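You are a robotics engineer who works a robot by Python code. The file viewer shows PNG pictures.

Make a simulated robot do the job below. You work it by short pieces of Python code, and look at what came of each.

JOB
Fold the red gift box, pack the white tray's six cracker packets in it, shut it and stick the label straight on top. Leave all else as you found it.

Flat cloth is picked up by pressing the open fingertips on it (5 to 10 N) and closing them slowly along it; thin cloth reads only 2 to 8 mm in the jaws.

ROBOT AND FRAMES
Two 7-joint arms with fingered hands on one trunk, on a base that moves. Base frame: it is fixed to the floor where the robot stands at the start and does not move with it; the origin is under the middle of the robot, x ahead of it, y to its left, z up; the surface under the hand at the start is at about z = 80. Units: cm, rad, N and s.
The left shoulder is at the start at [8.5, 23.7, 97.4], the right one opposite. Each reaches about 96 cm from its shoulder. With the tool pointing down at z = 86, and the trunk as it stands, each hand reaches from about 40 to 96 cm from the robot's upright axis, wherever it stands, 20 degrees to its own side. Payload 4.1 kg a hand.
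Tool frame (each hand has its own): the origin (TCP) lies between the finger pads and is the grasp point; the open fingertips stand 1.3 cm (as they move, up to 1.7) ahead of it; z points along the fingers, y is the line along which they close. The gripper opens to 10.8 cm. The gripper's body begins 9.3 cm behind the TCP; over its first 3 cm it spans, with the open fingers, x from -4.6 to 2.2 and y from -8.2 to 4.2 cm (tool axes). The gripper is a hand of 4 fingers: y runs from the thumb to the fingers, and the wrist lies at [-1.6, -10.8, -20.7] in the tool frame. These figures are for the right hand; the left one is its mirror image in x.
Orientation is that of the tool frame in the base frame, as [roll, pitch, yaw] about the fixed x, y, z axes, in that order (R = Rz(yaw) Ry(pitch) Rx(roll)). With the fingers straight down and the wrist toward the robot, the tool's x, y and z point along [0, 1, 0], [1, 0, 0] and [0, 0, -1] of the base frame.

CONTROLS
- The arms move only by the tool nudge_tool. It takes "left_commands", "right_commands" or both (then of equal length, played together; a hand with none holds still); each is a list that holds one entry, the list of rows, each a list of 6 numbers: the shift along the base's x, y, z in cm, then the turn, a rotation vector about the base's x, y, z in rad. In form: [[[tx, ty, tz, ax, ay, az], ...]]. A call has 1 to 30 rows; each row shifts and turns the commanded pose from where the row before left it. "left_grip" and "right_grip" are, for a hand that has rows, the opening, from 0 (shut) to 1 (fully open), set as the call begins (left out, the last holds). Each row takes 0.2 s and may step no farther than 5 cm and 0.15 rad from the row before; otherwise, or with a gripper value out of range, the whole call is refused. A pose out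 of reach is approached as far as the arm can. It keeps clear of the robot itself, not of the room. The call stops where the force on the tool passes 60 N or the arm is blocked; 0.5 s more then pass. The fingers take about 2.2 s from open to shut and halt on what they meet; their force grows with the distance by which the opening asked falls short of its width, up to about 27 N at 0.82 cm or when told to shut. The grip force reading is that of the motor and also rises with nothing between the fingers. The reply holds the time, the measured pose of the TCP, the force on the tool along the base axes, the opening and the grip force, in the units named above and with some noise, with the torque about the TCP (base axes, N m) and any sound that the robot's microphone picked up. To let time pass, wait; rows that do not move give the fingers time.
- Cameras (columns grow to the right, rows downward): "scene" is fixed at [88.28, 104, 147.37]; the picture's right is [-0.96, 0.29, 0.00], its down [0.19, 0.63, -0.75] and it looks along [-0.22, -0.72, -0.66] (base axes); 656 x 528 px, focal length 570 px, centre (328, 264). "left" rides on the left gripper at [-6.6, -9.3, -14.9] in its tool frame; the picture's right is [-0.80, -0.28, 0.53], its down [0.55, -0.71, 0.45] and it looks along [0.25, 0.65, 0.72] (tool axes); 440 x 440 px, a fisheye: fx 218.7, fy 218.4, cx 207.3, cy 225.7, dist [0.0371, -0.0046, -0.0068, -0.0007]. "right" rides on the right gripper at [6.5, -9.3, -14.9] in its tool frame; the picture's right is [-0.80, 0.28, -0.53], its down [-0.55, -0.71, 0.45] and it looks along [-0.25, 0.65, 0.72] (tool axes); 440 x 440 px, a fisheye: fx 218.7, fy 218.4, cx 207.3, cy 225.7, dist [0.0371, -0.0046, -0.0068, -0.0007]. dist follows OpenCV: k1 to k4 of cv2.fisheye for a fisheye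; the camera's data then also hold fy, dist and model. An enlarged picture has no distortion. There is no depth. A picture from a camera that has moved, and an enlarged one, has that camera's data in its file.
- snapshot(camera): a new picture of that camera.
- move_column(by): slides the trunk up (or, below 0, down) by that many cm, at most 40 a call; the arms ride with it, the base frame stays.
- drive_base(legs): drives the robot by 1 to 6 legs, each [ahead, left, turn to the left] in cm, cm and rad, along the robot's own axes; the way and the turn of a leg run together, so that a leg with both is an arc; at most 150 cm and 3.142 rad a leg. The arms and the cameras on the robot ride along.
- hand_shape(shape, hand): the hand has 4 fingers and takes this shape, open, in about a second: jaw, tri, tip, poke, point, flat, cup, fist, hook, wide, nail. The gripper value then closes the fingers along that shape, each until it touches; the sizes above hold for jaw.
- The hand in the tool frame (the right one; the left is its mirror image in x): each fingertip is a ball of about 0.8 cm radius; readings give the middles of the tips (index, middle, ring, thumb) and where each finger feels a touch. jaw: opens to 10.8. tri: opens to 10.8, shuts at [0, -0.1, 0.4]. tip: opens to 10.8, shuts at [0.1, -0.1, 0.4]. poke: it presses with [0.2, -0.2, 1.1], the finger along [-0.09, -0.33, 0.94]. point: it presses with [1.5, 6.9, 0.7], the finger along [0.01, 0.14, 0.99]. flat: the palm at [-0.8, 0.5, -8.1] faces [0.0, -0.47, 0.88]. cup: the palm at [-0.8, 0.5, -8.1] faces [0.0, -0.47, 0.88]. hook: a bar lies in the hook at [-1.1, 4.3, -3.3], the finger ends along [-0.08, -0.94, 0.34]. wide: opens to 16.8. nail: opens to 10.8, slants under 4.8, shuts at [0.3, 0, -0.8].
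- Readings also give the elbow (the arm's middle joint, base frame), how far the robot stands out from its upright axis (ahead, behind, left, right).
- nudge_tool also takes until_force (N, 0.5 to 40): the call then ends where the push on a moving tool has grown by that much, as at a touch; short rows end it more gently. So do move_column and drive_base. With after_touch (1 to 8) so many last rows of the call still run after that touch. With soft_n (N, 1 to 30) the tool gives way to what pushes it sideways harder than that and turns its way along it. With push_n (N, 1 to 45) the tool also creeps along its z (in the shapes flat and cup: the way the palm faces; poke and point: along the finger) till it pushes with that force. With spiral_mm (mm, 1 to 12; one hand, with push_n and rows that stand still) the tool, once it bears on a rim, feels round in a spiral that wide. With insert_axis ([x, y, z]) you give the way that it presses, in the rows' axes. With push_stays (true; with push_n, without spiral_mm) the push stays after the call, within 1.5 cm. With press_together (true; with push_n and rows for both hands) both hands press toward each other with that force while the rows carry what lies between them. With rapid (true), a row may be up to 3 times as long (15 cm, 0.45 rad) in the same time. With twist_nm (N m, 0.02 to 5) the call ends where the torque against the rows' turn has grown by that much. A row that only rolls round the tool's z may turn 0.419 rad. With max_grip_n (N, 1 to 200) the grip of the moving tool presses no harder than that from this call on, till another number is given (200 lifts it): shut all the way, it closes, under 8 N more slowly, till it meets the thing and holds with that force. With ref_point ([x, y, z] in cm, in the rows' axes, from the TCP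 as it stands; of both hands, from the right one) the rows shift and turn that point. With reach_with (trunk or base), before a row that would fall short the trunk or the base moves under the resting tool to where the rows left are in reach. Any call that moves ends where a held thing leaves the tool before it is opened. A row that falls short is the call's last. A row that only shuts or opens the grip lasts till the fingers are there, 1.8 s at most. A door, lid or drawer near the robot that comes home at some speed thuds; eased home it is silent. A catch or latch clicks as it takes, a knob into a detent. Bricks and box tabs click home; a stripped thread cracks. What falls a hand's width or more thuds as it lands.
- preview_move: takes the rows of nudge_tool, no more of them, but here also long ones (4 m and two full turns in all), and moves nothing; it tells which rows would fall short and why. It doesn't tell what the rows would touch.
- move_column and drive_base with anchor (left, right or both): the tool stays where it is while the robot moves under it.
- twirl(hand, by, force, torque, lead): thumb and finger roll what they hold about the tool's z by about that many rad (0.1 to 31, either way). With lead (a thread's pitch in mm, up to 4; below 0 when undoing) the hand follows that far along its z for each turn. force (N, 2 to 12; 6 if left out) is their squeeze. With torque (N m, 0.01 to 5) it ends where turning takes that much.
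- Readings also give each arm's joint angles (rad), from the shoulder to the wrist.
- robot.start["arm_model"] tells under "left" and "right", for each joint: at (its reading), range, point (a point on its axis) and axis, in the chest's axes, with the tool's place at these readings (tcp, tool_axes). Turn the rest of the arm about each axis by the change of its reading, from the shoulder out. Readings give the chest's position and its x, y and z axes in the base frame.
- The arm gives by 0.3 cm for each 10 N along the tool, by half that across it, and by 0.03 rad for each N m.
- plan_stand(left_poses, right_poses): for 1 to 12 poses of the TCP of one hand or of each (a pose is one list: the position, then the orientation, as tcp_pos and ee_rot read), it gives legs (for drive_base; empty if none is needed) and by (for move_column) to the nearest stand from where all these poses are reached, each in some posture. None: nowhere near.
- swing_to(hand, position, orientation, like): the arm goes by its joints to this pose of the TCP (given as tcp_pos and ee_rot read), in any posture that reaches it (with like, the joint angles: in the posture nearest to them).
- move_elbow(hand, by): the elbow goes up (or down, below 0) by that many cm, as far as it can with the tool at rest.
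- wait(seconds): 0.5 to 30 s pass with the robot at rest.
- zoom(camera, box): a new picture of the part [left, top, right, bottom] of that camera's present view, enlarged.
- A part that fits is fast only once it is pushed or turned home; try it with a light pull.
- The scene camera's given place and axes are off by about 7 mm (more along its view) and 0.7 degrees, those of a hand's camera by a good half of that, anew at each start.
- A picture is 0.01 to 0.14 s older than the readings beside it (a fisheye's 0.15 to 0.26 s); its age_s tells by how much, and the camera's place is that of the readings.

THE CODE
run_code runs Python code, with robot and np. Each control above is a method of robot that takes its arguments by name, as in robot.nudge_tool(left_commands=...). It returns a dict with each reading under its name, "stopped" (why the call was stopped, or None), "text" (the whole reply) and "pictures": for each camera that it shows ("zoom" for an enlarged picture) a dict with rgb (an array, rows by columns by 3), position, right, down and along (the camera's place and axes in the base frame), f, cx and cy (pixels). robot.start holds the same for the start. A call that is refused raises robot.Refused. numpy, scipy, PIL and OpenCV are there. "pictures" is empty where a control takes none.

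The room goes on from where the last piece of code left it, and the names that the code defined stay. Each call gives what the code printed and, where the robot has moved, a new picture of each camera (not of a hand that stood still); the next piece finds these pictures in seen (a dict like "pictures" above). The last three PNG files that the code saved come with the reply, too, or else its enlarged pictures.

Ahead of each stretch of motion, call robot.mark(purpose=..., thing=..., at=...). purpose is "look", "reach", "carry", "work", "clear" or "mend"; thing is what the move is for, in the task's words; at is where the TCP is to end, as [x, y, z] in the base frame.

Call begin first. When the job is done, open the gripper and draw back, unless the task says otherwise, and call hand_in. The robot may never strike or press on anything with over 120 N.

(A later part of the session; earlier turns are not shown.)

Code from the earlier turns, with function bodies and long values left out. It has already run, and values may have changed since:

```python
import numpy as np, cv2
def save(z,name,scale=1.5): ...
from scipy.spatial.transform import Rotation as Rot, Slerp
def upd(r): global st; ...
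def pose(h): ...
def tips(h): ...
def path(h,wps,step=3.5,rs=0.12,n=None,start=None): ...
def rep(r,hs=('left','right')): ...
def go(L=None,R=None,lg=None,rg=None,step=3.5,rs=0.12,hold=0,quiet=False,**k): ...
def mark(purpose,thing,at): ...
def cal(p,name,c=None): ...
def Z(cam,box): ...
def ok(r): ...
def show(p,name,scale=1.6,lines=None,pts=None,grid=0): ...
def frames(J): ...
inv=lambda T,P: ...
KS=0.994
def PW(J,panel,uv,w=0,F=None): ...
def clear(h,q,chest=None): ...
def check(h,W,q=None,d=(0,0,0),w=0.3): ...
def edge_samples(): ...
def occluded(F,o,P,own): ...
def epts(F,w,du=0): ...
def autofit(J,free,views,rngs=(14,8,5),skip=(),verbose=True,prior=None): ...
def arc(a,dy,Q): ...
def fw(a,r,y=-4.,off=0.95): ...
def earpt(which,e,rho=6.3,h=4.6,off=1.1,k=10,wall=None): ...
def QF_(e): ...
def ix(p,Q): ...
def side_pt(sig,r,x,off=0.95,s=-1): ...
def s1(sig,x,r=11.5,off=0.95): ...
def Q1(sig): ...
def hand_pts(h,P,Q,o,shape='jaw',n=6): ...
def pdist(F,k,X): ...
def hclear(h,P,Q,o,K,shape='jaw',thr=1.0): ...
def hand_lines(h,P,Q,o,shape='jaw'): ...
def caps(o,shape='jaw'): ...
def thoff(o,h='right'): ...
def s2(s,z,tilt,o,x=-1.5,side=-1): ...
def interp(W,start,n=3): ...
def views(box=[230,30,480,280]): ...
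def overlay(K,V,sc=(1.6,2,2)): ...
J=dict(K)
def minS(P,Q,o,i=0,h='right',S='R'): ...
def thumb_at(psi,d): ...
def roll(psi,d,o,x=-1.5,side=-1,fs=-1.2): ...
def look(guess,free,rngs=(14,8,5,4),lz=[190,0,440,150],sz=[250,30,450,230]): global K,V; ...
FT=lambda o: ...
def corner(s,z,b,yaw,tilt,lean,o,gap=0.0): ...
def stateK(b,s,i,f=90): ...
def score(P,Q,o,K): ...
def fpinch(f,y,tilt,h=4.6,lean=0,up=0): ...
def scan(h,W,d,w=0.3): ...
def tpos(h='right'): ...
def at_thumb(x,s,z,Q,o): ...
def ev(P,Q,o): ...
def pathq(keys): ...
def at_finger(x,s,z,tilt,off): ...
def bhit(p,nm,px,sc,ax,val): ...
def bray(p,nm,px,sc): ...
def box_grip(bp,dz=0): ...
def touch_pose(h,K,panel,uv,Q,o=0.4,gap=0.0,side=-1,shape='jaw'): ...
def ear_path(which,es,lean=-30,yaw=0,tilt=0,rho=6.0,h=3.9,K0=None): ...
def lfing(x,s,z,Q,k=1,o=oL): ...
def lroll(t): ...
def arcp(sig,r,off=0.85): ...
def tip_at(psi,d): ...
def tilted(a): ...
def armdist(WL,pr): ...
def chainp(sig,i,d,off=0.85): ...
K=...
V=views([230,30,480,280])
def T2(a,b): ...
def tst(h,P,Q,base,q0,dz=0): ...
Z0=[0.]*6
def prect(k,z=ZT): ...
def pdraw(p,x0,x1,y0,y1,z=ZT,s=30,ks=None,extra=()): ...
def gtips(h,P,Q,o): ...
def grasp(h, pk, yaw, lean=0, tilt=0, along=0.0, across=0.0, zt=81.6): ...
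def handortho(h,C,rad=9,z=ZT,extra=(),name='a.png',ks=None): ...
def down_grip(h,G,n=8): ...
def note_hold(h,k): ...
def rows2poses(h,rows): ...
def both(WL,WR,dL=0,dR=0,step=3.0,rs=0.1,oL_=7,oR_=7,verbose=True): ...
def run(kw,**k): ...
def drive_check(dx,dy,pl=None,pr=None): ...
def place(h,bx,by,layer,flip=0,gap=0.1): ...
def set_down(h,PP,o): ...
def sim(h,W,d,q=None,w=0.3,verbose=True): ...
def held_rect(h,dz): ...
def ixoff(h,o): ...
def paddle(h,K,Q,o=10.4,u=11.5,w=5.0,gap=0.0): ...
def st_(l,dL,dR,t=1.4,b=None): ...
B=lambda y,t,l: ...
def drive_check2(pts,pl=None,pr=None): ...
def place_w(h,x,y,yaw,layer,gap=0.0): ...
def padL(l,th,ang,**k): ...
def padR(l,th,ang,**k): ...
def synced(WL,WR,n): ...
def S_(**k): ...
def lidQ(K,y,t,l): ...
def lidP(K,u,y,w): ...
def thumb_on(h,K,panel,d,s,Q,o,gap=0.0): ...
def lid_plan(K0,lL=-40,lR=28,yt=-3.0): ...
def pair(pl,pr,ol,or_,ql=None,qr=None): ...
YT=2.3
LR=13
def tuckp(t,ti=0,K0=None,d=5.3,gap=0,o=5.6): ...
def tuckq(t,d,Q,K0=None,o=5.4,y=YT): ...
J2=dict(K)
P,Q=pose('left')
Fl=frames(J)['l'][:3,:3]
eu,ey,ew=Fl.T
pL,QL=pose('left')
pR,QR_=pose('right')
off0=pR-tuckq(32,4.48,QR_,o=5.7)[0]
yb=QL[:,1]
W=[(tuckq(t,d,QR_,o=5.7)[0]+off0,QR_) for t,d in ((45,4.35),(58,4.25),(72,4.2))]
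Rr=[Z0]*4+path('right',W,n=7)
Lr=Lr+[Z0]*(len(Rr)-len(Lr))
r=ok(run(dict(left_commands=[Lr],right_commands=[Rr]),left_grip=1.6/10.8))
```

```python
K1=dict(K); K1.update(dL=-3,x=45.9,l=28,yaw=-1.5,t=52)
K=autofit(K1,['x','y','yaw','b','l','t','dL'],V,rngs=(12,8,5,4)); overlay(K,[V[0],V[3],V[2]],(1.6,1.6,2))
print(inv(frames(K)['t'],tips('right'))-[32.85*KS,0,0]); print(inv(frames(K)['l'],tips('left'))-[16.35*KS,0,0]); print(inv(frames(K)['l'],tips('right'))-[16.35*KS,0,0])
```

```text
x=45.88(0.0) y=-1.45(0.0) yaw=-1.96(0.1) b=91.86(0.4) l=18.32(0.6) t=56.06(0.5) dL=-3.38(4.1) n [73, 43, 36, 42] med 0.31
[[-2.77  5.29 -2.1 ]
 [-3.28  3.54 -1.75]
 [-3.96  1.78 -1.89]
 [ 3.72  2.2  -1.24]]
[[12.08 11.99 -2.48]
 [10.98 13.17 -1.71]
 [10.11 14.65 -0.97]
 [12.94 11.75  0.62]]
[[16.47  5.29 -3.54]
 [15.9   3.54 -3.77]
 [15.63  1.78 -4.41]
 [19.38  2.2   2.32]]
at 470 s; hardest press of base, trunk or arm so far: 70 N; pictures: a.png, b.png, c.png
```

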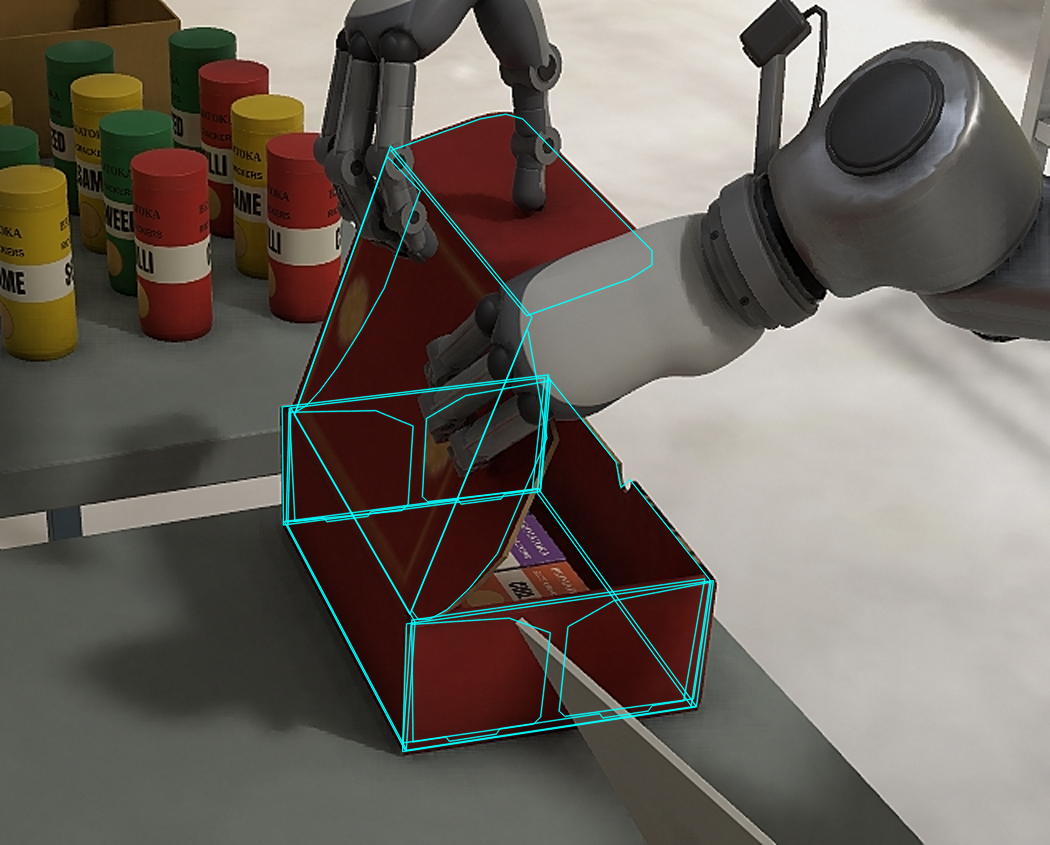

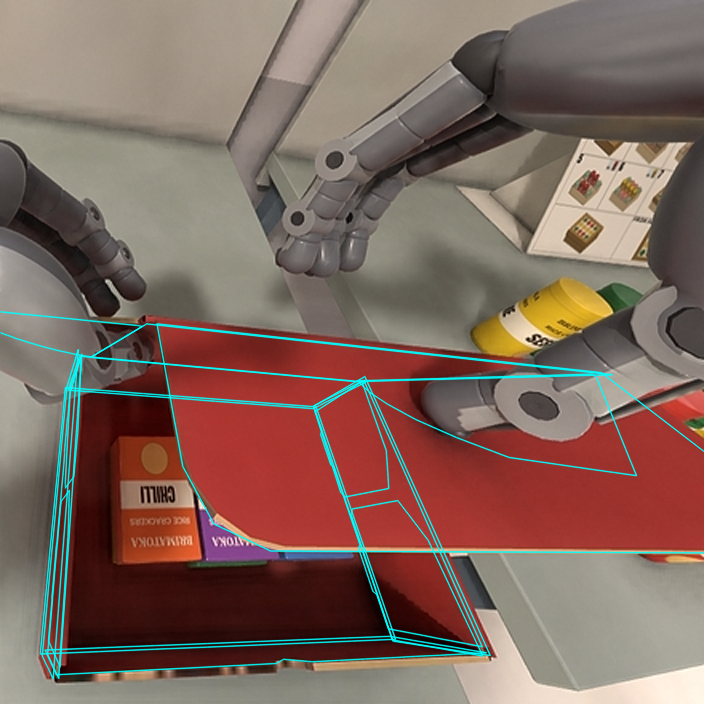

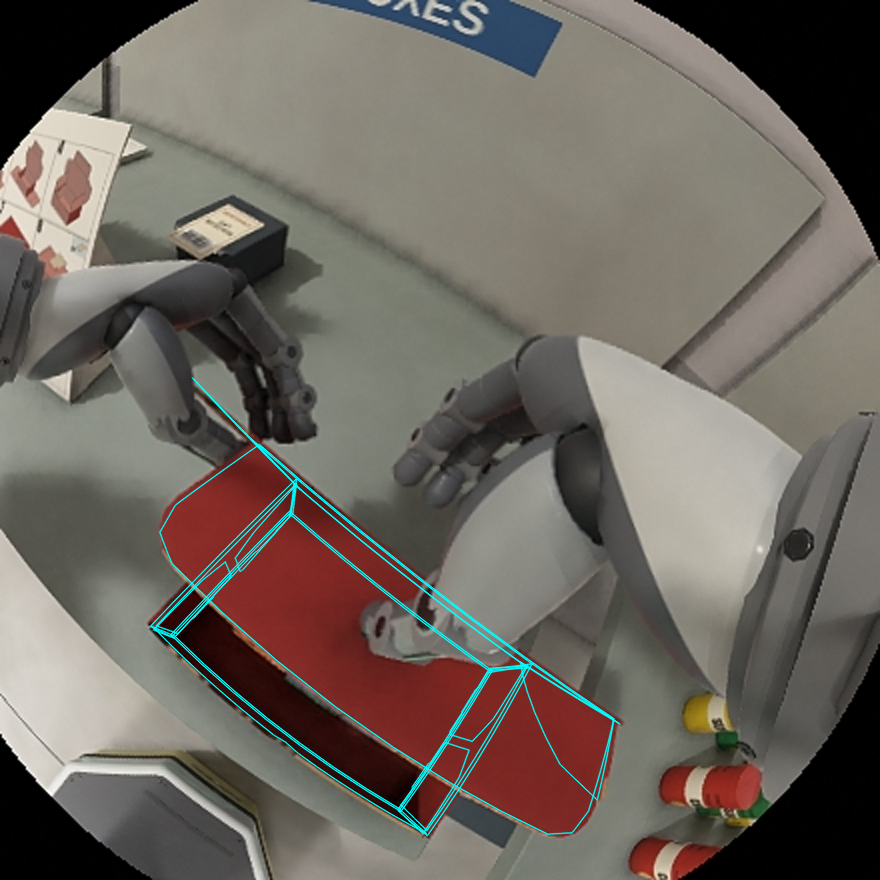

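```python
J.update(K); J.update(dL=-2); BP=np.array([J['x'],J['y'],J['yaw']])
pR,QR_=pose('right'); Q1=lidQ(J,0,-10,LR); S2=Slerp([0,1],Rot.from_matrix([QR_,Q1]))
off0=pR-tuckq(56,3.72,QR_,o=5.6,y=2.2)[0]; print(off0)
W=[(tuckq(t,d,S2(f).as_matrix(),o=5.6,y=2.2)[0]+off0*(1-f),S2(f).as_matrix()) for t,d,f in ((68,3.8,0.3),(80,3.85,0.6),(92,3.9,0.9))]
print([hclear('right',*w,5.6,{**J,'t':t}) for w,t in zip(W,(68,80,92))],hclear('left',*pose('left'),1.6,{**J,'t':92},thr=1.5),pair(pose('left'),W[-1],1.6,5.6))
mark('work','red gift box (tuck flap)',W[-1][0])
r=ok(go(R=W,step=0.5,rs=0.045)); rep(r,['left'])
look(dict(t=88),['x','y','yaw','b','l','t'],lz=[150,180,400,430],sz=[290,0,480,220])
print(inv(frames(K)['t'],tips('right'))-[32.85*KS,0,0]); print(inv(frames(K)['l'],tips('left'))-[16.35*KS,0,0]); print(inv(frames(K)['l'],tips('right'))-[16.35*KS,0,0])
```

```text
[-0.08  0.06 -0.13]
[{'t': ('th2', -0.0)}, {'t': ('th2', 0.0)}, {'t': ('th2', 0.0)}] {'l': ('th2', -0.2), 't': ('th1', 1.2), 'dL': ('ri3', -0.2)} 7.4
t 471.8 stopped: None
  right p [48.05, 0.85, 103.87] rot [2.996, -0.215, 1.593] F [0.0, -0.2, 6.4] T [-0.02, 0.21, 0.0] open 5.8 ff 0.1
  | left_touch: [-, -, [3.1, 1.1, 0.05], [-0.25, -1.1, 0.3]]
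  | right_touch: [-, -, -, [-0.92, -4.24, 1.08]]
  | right joints allow a turn about the tool's z of: [6.283, -3.142]
  | hardest press of base, trunk or arm so far: 70 N
  | stops so far: 1
t 471.8 stopped: None
  left p [50.88, 10.8, 99.89] rot [-3.053, 0.802, 1.874] F [-2.6, -0.7, -0.9] T [0.06, -0.04, -0.06] open 1.55 ff 0.1
  | left_touch: [-, -, [3.1, 1.1, 0.05], [-0.25, -1.1, 0.3]]
  | right_touch: [-, -, -, [-0.92, -4.24, 1.08]]
  | right joints allow a turn about the tool's z of: [6.283, -3.142]
  | hardest press of base, trunk or arm so far: 70 N
  | stops so far: 1
x=46.13(0.0) y=-1.38(0.0) yaw=-2.60(0.1) b=89.66(0.5) l=22.03(0.6) t=87.09(0.6) n [98, 51, 67, 61] med 0.50
[[-3.08  3.42 -0.15]
 [-3.04  1.61  0.3 ]
 [-3.3  -0.26  0.33]
 [ 4.04  1.85 -1.24]]
[[12.21 12.01 -2.21]
 [11.14 13.19 -1.4 ]
 [10.39 14.65 -0.75]
 [13.1  11.68  0.81]]
[[16.24  3.42 -3.22]
 [15.8   1.61 -3.16]
 [15.76 -0.26 -3.43]
 [17.7   1.85  3.83]]
at 472 s; hardest press of base, trunk or arm so far: 70 N; pictures: scene, right, a.png, b.png, c.png
```

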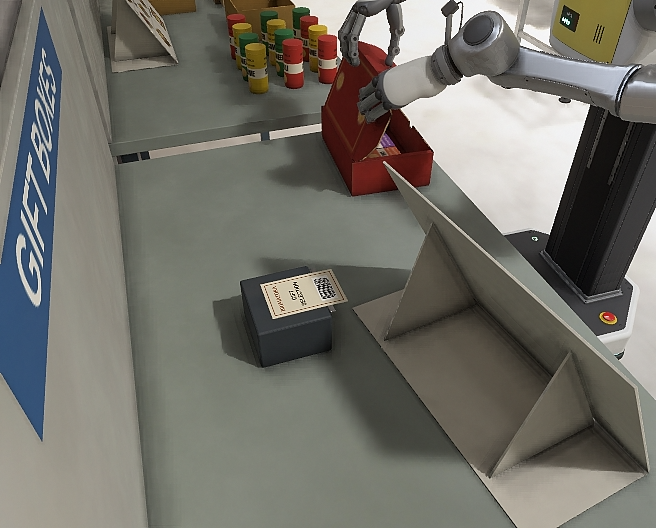

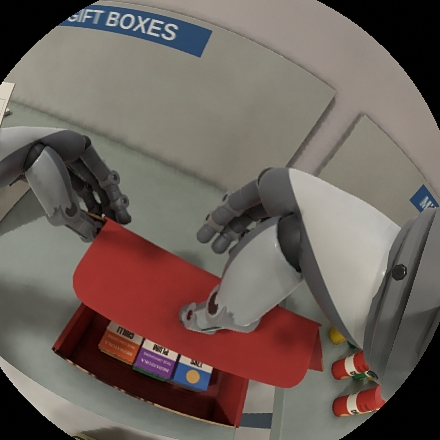

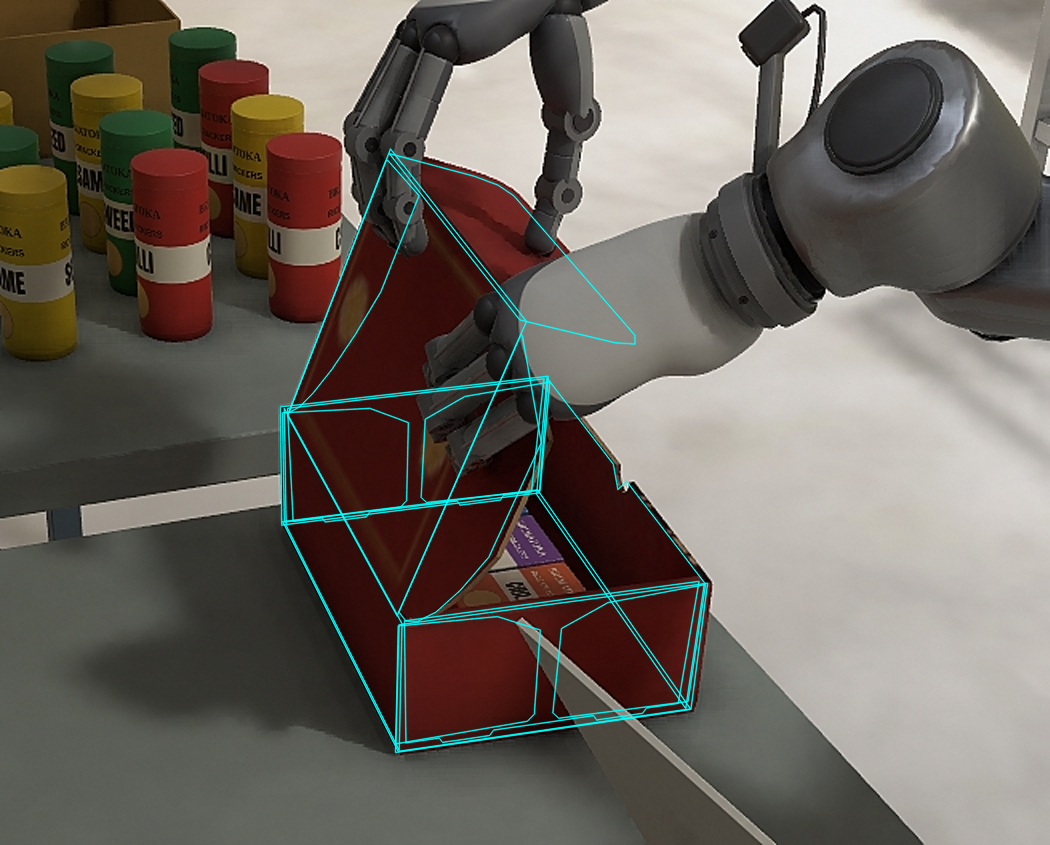

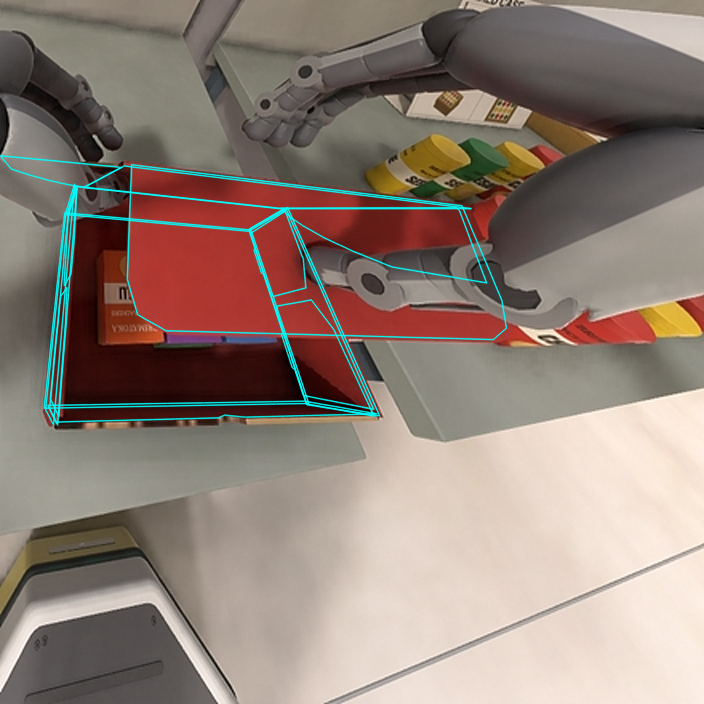

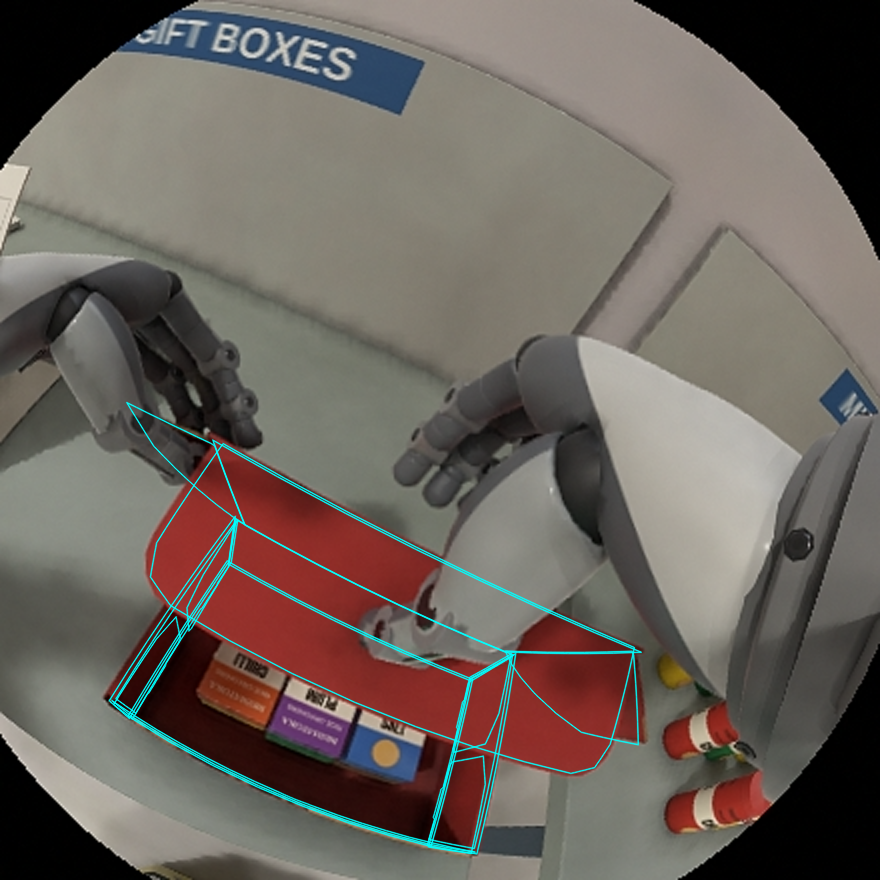

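```python
J.update(K); BP=np.array([J['x'],J['y'],J['yaw']])
pL,QL=pose('left'); pR,QR_=pose('right')
W=[]
for t,l,o,ti in ((96,21.5,5.0,-10),(110,20,4.2,-9),(126,18,4.2,-7),(140,16,4.2,-4)):
    K2={**J,'t':t,'l':l}; w=thumb_on('right',K2,'t',4.1,1.85,lidQ(K2,0,ti,LR),o); W.append(w); print(t,w[0].round(2),hclear('right',*w,o,K2,thr=1.5))
K2={**J,'l':12}
WL=[(pL+[0.3,0.3,0],QL),(pL-QL[:,2]*4.0+[0.8,1,0],QL),(lidP(K2,17.5,19,-1.5),lidQ(K2,0,0,-42))]
kw=synced([WL[0],WL[1],WL[2],WL[2]],W,[2,3,3,3])
for i,(P,Q) in enumerate(rows2poses('left',kw['left_commands'][0])): print(i,hclear('left',P,Q,min(5.6,2.5+i),{**J,'t':min(140,90+5*i),'l':22-0.6*i},thr=1.0))
print(robot.preview_move(**kw)['text'][:60])
```

```text
96 [ 47.87   0.54 103.42] {'l': ('mi3', 1.4), 't': ('th2', 0.0)}
110 [ 48.2    0.46 102.6 ] {'l': ('mi3', 0.7), 't': ('th2', 0.0)}
126 [ 49.31   0.41 101.93] {'l': ('mi3', 1.0), 't': ('th2', 0.0)}
140 [ 50.47   0.36 101.54] {'t': ('th2', 0.0)}
0 {'l': ('th2', 0.4), 'dL': ('ri3', -0.0)}
1 {'l': ('th2', 0.8), 'dL': ('ri3', 0.4)}
2 {'dL': ('ri3', 1.0)}
3 {}
4 {}
5 {}
6 {}
7 {}
8 {}
9 {}
10 {}
every row is in reach
left fingertips at the last pose, as n
at 472 s; hardest press of base, trunk or arm so far: 70 N; pictures: scene
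```

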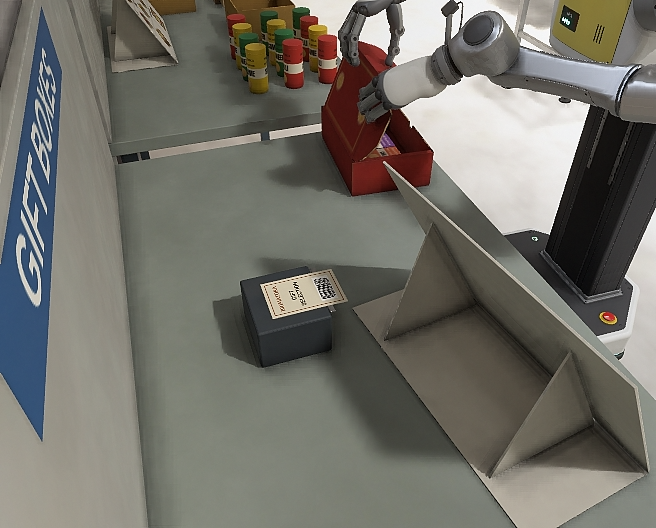

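```python
mark('work','red gift box (tuck flap)',W[-1][0])
r=ok(run(kw,left_grip=5.0/10.8,right_grip=4.2/10.8))
look(dict(t=135,l=16),['x','y','yaw','b','l','t','dL'],lz=[180,130,430,380],sz=[290,0,480,220])
print(inv(frames(K)['t'],tips('right'))-[32.85*KS,0,0]); print(inv(frames(K)['l'],tips('right'))-[16.35*KS,0,0])
```

```text
t 475.3 stopped: None
  left p [53.3, 17.17, 105.23] rot [2.873, 0.716, 1.344] F [-0.5, 0.0, 0.3] T [-0.04, -0.02, 0.02] open 4.93 ff 0.0
  right p [50.35, 0.4, 101.37] rot [2.929, -0.221, 1.571] F [-1.1, 0.1, 3.2] T [-0.02, 0.08, 0.0] open 4.07 ff 0.1
  | right_touch: [-, -, -, [-0.33, -2.46, 0.81]]
  | left joints allow a turn about the tool's z of: [6.109, -2.967]
  | right joints allow a turn about the tool's z of: [6.283, -2.967]
  | hardest press of base, trunk or arm so far: 70 N
  | stops so far: 1
x=46.00(0.0) y=-1.36(0.0) yaw=-2.30(0.1) b=89.10(0.4) l=10.38(0.6) t=130.70(1.8) dL=1.72(0.5) n [91, 91, 52, 91] med 0.41
[[ 1.    2.84  2.53]
 [ 1.26  1.12  2.65]
 [ 1.22 -0.74  2.87]
 [ 5.6   1.79 -1.11]]
[[13.72  2.84 -1.14]
 [13.46  1.12 -1.02]
 [13.32 -0.74 -1.19]
 [13.48  1.79  4.72]]
at 475 s; hardest press of base, trunk or arm so far: 70 N; pictures: scene, right, left, a.png, b.png, c.png
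```

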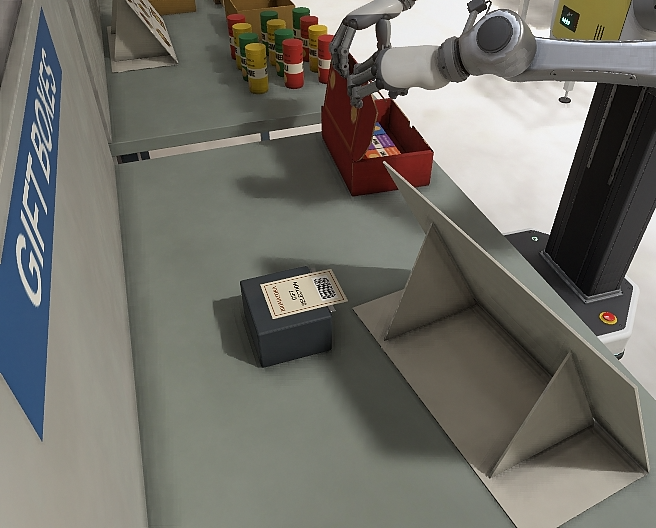

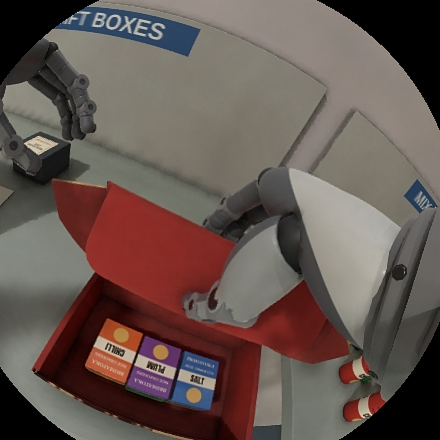

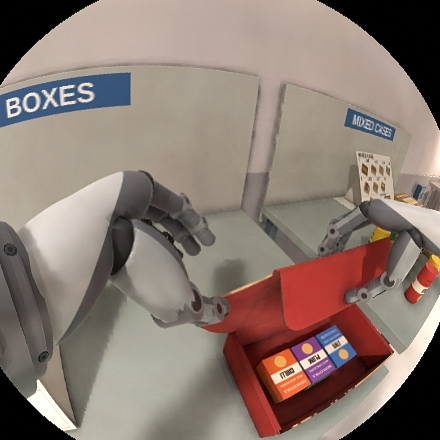

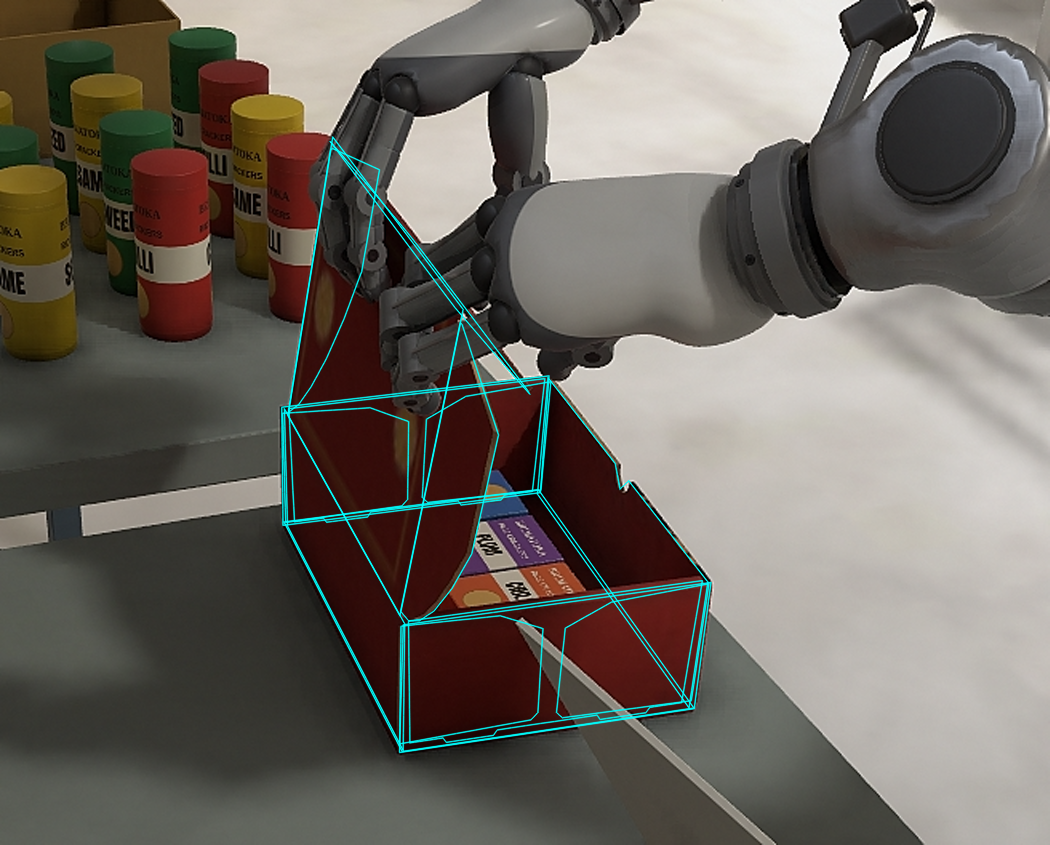

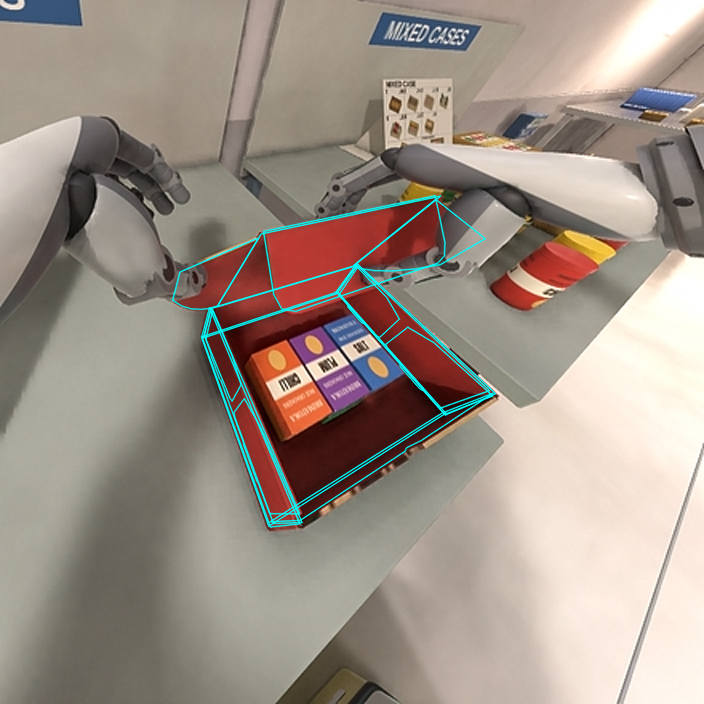

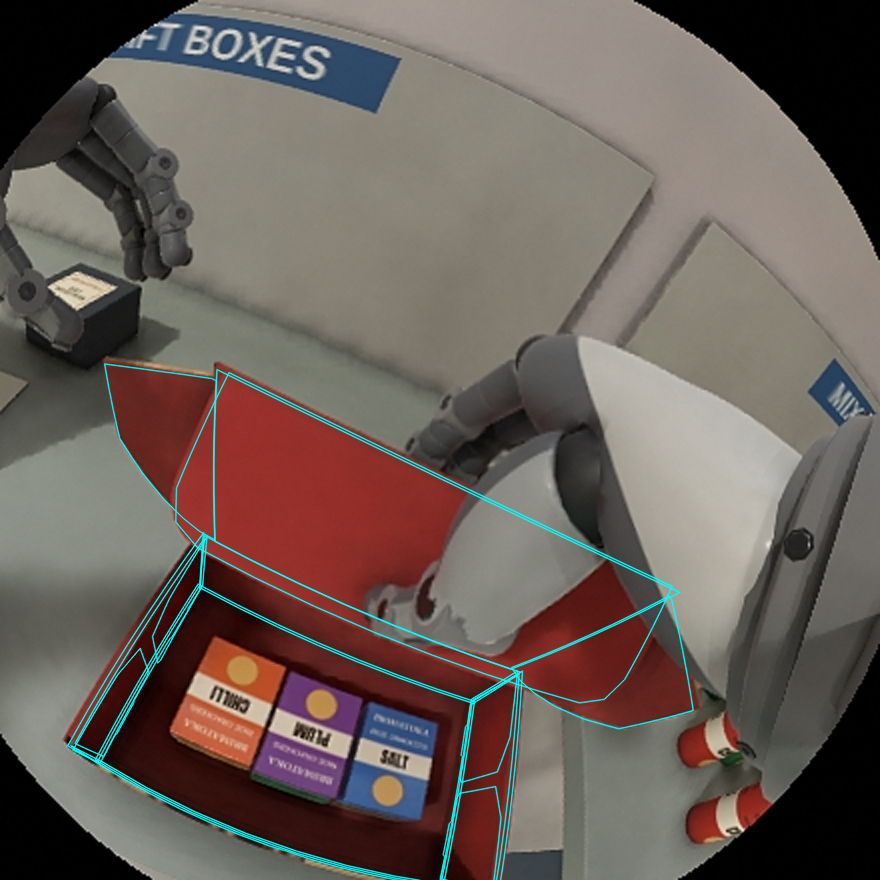

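```python
J.update(K); BP=np.array([J['x'],J['y'],J['yaw']])
K2={**J,'l':9.0}
Rp=(lidP(K2,12.0,1.9,0.25),lidQ(K2,0,0,LR)); print(pose('right')[0],Rp[0])
QL_=lidQ(K2,0,0,-42)
def flapp(h,th,K2,Q,d=5.4,u=11.0,o=5.0,gap=0.0):
    pn='dL' if h=='left' else 'dR'; return thumb_on(h,{**K2,pn:th},pn,d,u,Q,o,gap=gap)
preL=flapp('left',1,K2,QL_,gap=1.2)
WL=[(lidP(K2,16.5,19.5,-6),QL_),preL]
kw=synced(WL,[(0.5*(pose('right')[0]+Rp[0]),Rp[1]),Rp],[3,3])
for i,(P,Q) in enumerate(rows2poses('left',kw['left_commands'][0])): print(i,hclear('left',P,Q,5,K2,thr=1.2))
check('left',WL)
for k_ in kw: kw[k_][0]+=[Z0]*4
mark('work','red gift box (tuck flap)',Rp[0])
r=ok(run(kw,right_grip=0.0))
look(dict(t=172,l=9),['x','y','yaw','b','l','dL'],lz=[180,130,430,380],sz=[290,0,480,220])
print(inv(frames(K)['l'],tips('right'))-[16.35*KS,0,0]); print(inv(frames(K)['l'],tips('left'))-[16.35*KS,0,0])
```

```text
[ 50.35   0.4  101.37] [52.51  0.27 99.7 ]
0 {}
1 {}
2 {}
3 {}
4 {}
5 {'dL': ('th1', 0.7)}
[ 58.77  17.53 105.01] err 0.0 [ 1.3   1.28 -1.3   1.85  1.33 -0.41  1.23] elb [ 18.  52. 120.] wr [ 47.  33. 118.] {'tubes': 69.9, 'table': 28.2, 'card': 13.1}
[ 58.94  15.65 100.09] err 0.0 [ 1.18  1.2  -1.26  1.84  1.12 -0.39  1.34] elb [ 19.  51. 116.] wr [ 47.  31. 113.] {'tubes': 66.9, 'table': 23.3, 'card': 12.2}
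t 477.9 stopped: None
  left p [58.93, 15.5, 99.96] rot [2.947, 0.718, 1.403] F [1.1, -0.1, -0.1] T [0.04, 0.01, -0.02] open 4.93 ff 0.0
  right p [52.61, 0.23, 99.59] rot [2.991, -0.225, 1.565] F [0.4, 0.0, 1.6] T [0.0, -0.01, -0.01] open 0.89 ff 26.9
  | left_mean force: [0.21, -0.11, -0.03]
  | right_mean force: [0.09, -0.06, 0.63]
  | right_touch: [[0.83, 0.3, 0.3], [-0.91, 0.32, 0.44], [-2.68, 0.13, -0.12], [-0.02, -0.73, 0.22]]
  | left joints allow a turn about the tool's z of: [0.175, -2.793]
  | right joints allow a turn about the tool's z of: [6.283, -2.967]
  | hardest press of base, trunk or arm so far: 70 N
  | stops so far: 1
x=45.98(0.0) y=-1.46(0.0) yaw=-2.74(0.1) b=87.90(0.5) l=9.84(0.7) dL=4.19(0.5) n [47, 80, 44, 88] med 0.37
[[11.77  2.88 -0.3 ]
 [11.25  1.14 -0.37]
 [11.33 -0.63 -0.5 ]
 [11.75  2.09  1.62]]
[[11.72 16.72 -8.47]
 [10.51 18.08 -8.49]
 [ 9.61 19.65 -8.5 ]
 [10.99 17.55 -1.8 ]]
at 478 s; hardest press of base, trunk or arm so far: 70 N; pictures: scene, right, left, a.png, b.png, c.png
```

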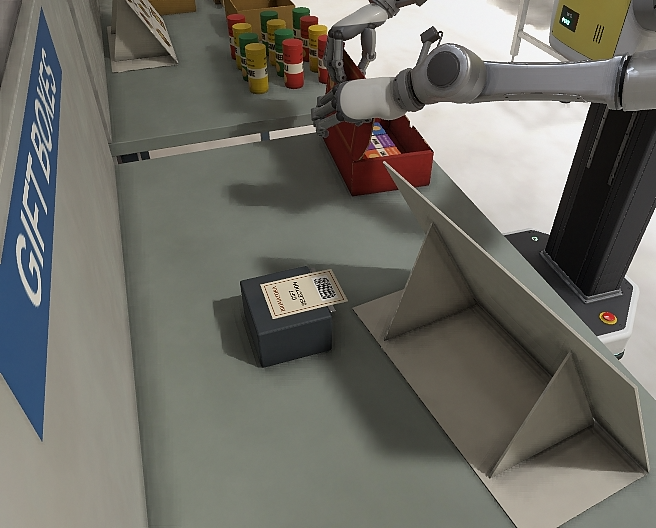

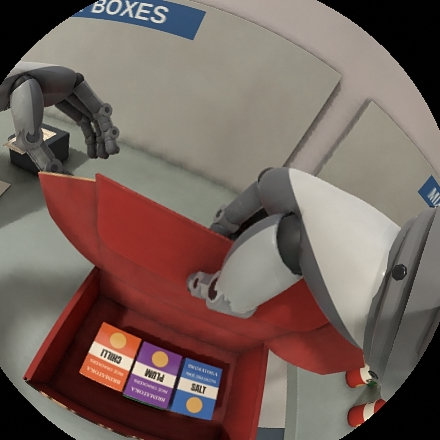

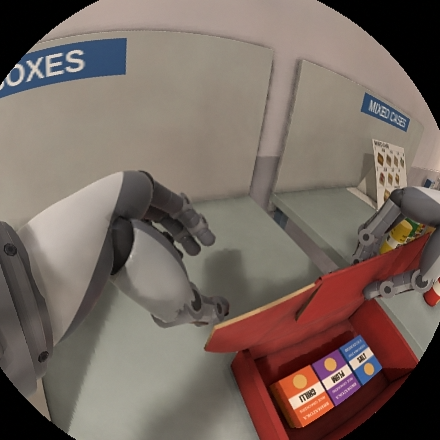

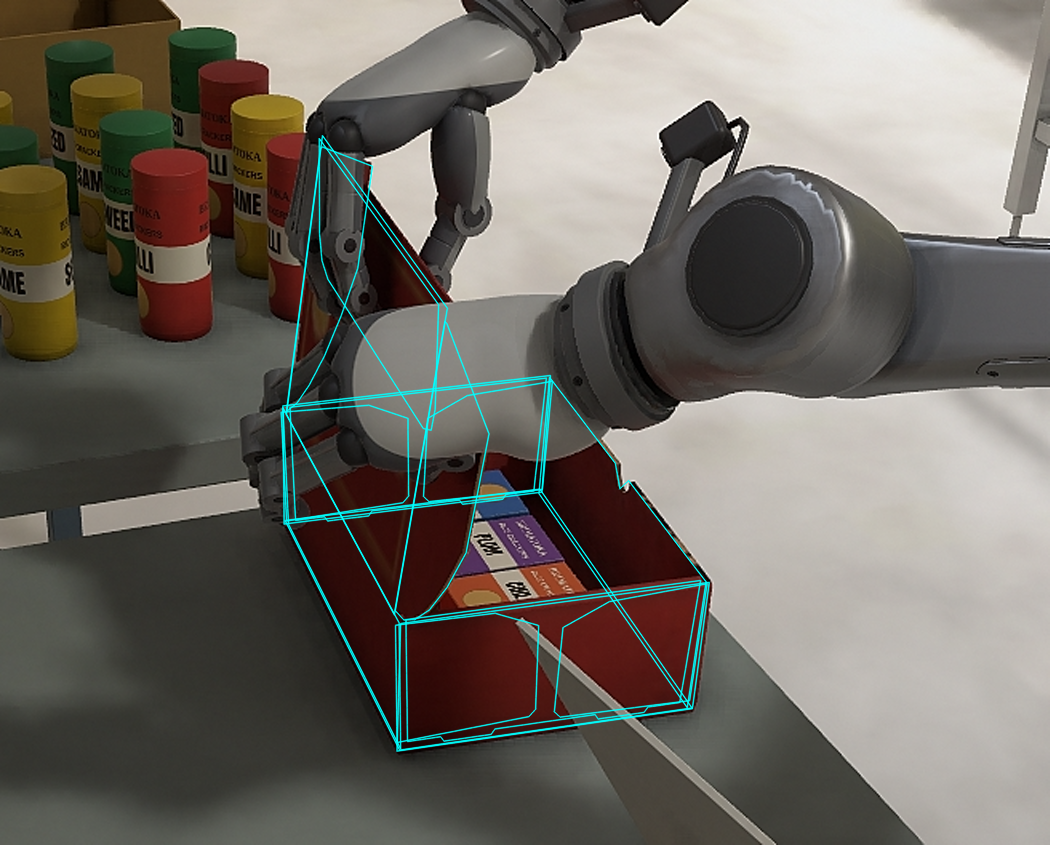

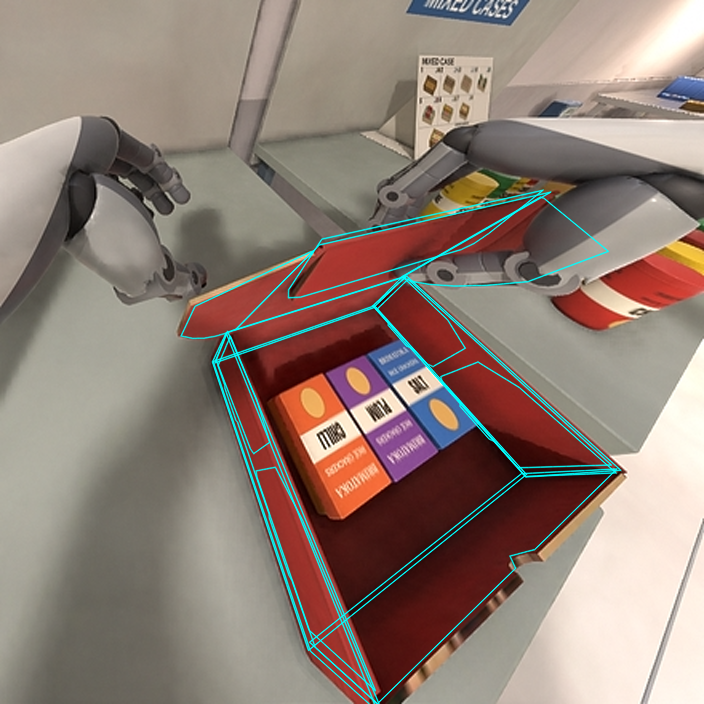

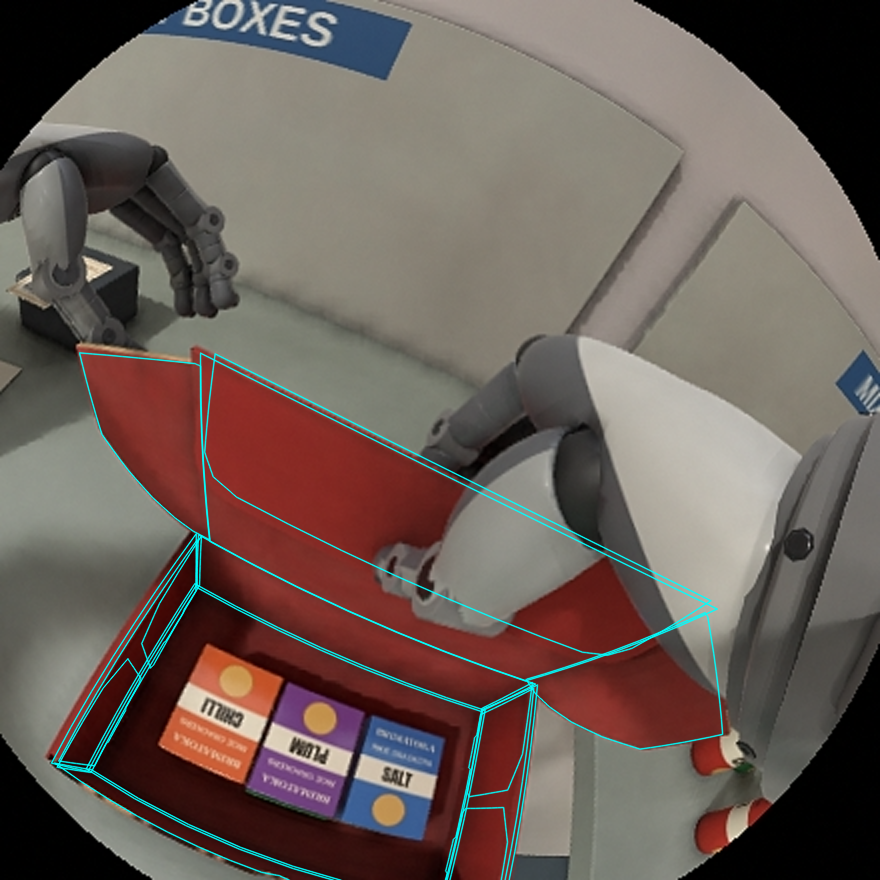

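```python
import inspect
print(K); print(K2); print(J)
print(pose('left'),pose('right'))
p=robot.snapshot(camera='scene')['pictures']['scene']; save(p,'s.png',1.5)
p=robot.snapshot(camera='left')['pictures']['left']; save(p,'l.png',2)
p=robot.snapshot(camera='right')['pictures']['right']; save(p,'r.png',2)
```

```text
{'x': 45.98321883778702, 'y': -1.4577616933031199, 'z': 80.25, 'roll': 0, 'pitch': 0, 'yaw': -2.7446032319357148, 'f': 89.0, 'b': 87.89962326914372, 'l': 9.83539167670232, 't': 172, 'dL': 4.1864014003569565, 'dR': 44, 'eFL': 90, 'eFR': 90, 'eBL': 92, 'eBR': 90, 'sL': 90, 'sR': 90, 'iL': 180, 'iR': 180}
{'x': 45.99754510467246, 'y': -1.3599732008855698, 'z': 80.25, 'roll': 0, 'pitch': 0, 'yaw': -2.29578622023879, 'f': 89.0, 'b': 89.10185452639492, 'l': 9.0, 't': 130.69690304547447, 'dL': 1.716118381629002, 'dR': 44, 'eFL': 90, 'eFR': 90, 'eBL': 92, 'eBR': 90, 'sL': 90, 'sR': 90, 'iL': 180, 'iR': 180}
{'x': 45.99754510467246, 'y': -1.3599732008855698, 'z': 80.25, 'roll': 0, 'pitch': 0, 'yaw': -2.29578622023879, 'f': 89.0, 'b': 89.10185452639492, 'l': 10.37969159428788, 't': 130.69690304547447, 'dL': 1.716118381629002, 'dR': 44, 'eFL': 90, 'eFR': 90, 'eBL': 92, 'eBR': 90, 'sL': 90, 'sR': 90, 'iL': 180, 'iR': 180}
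(array([58.93, 15.5 , 99.96]), array([[ 0.13,  0.99,  0.08],
       [ 0.74, -0.04, -0.67],
       [-0.66,  0.15, -0.74]])) (array([52.61,  0.23, 99.59]), array([[ 0.01,  0.99,  0.15],
       [ 0.97, -0.04,  0.22],
       [ 0.22,  0.15, -0.96]]))
at 478 s; hardest press of base, trunk or arm so far: 70 N; pictures: s.png, l.png, r.png
```

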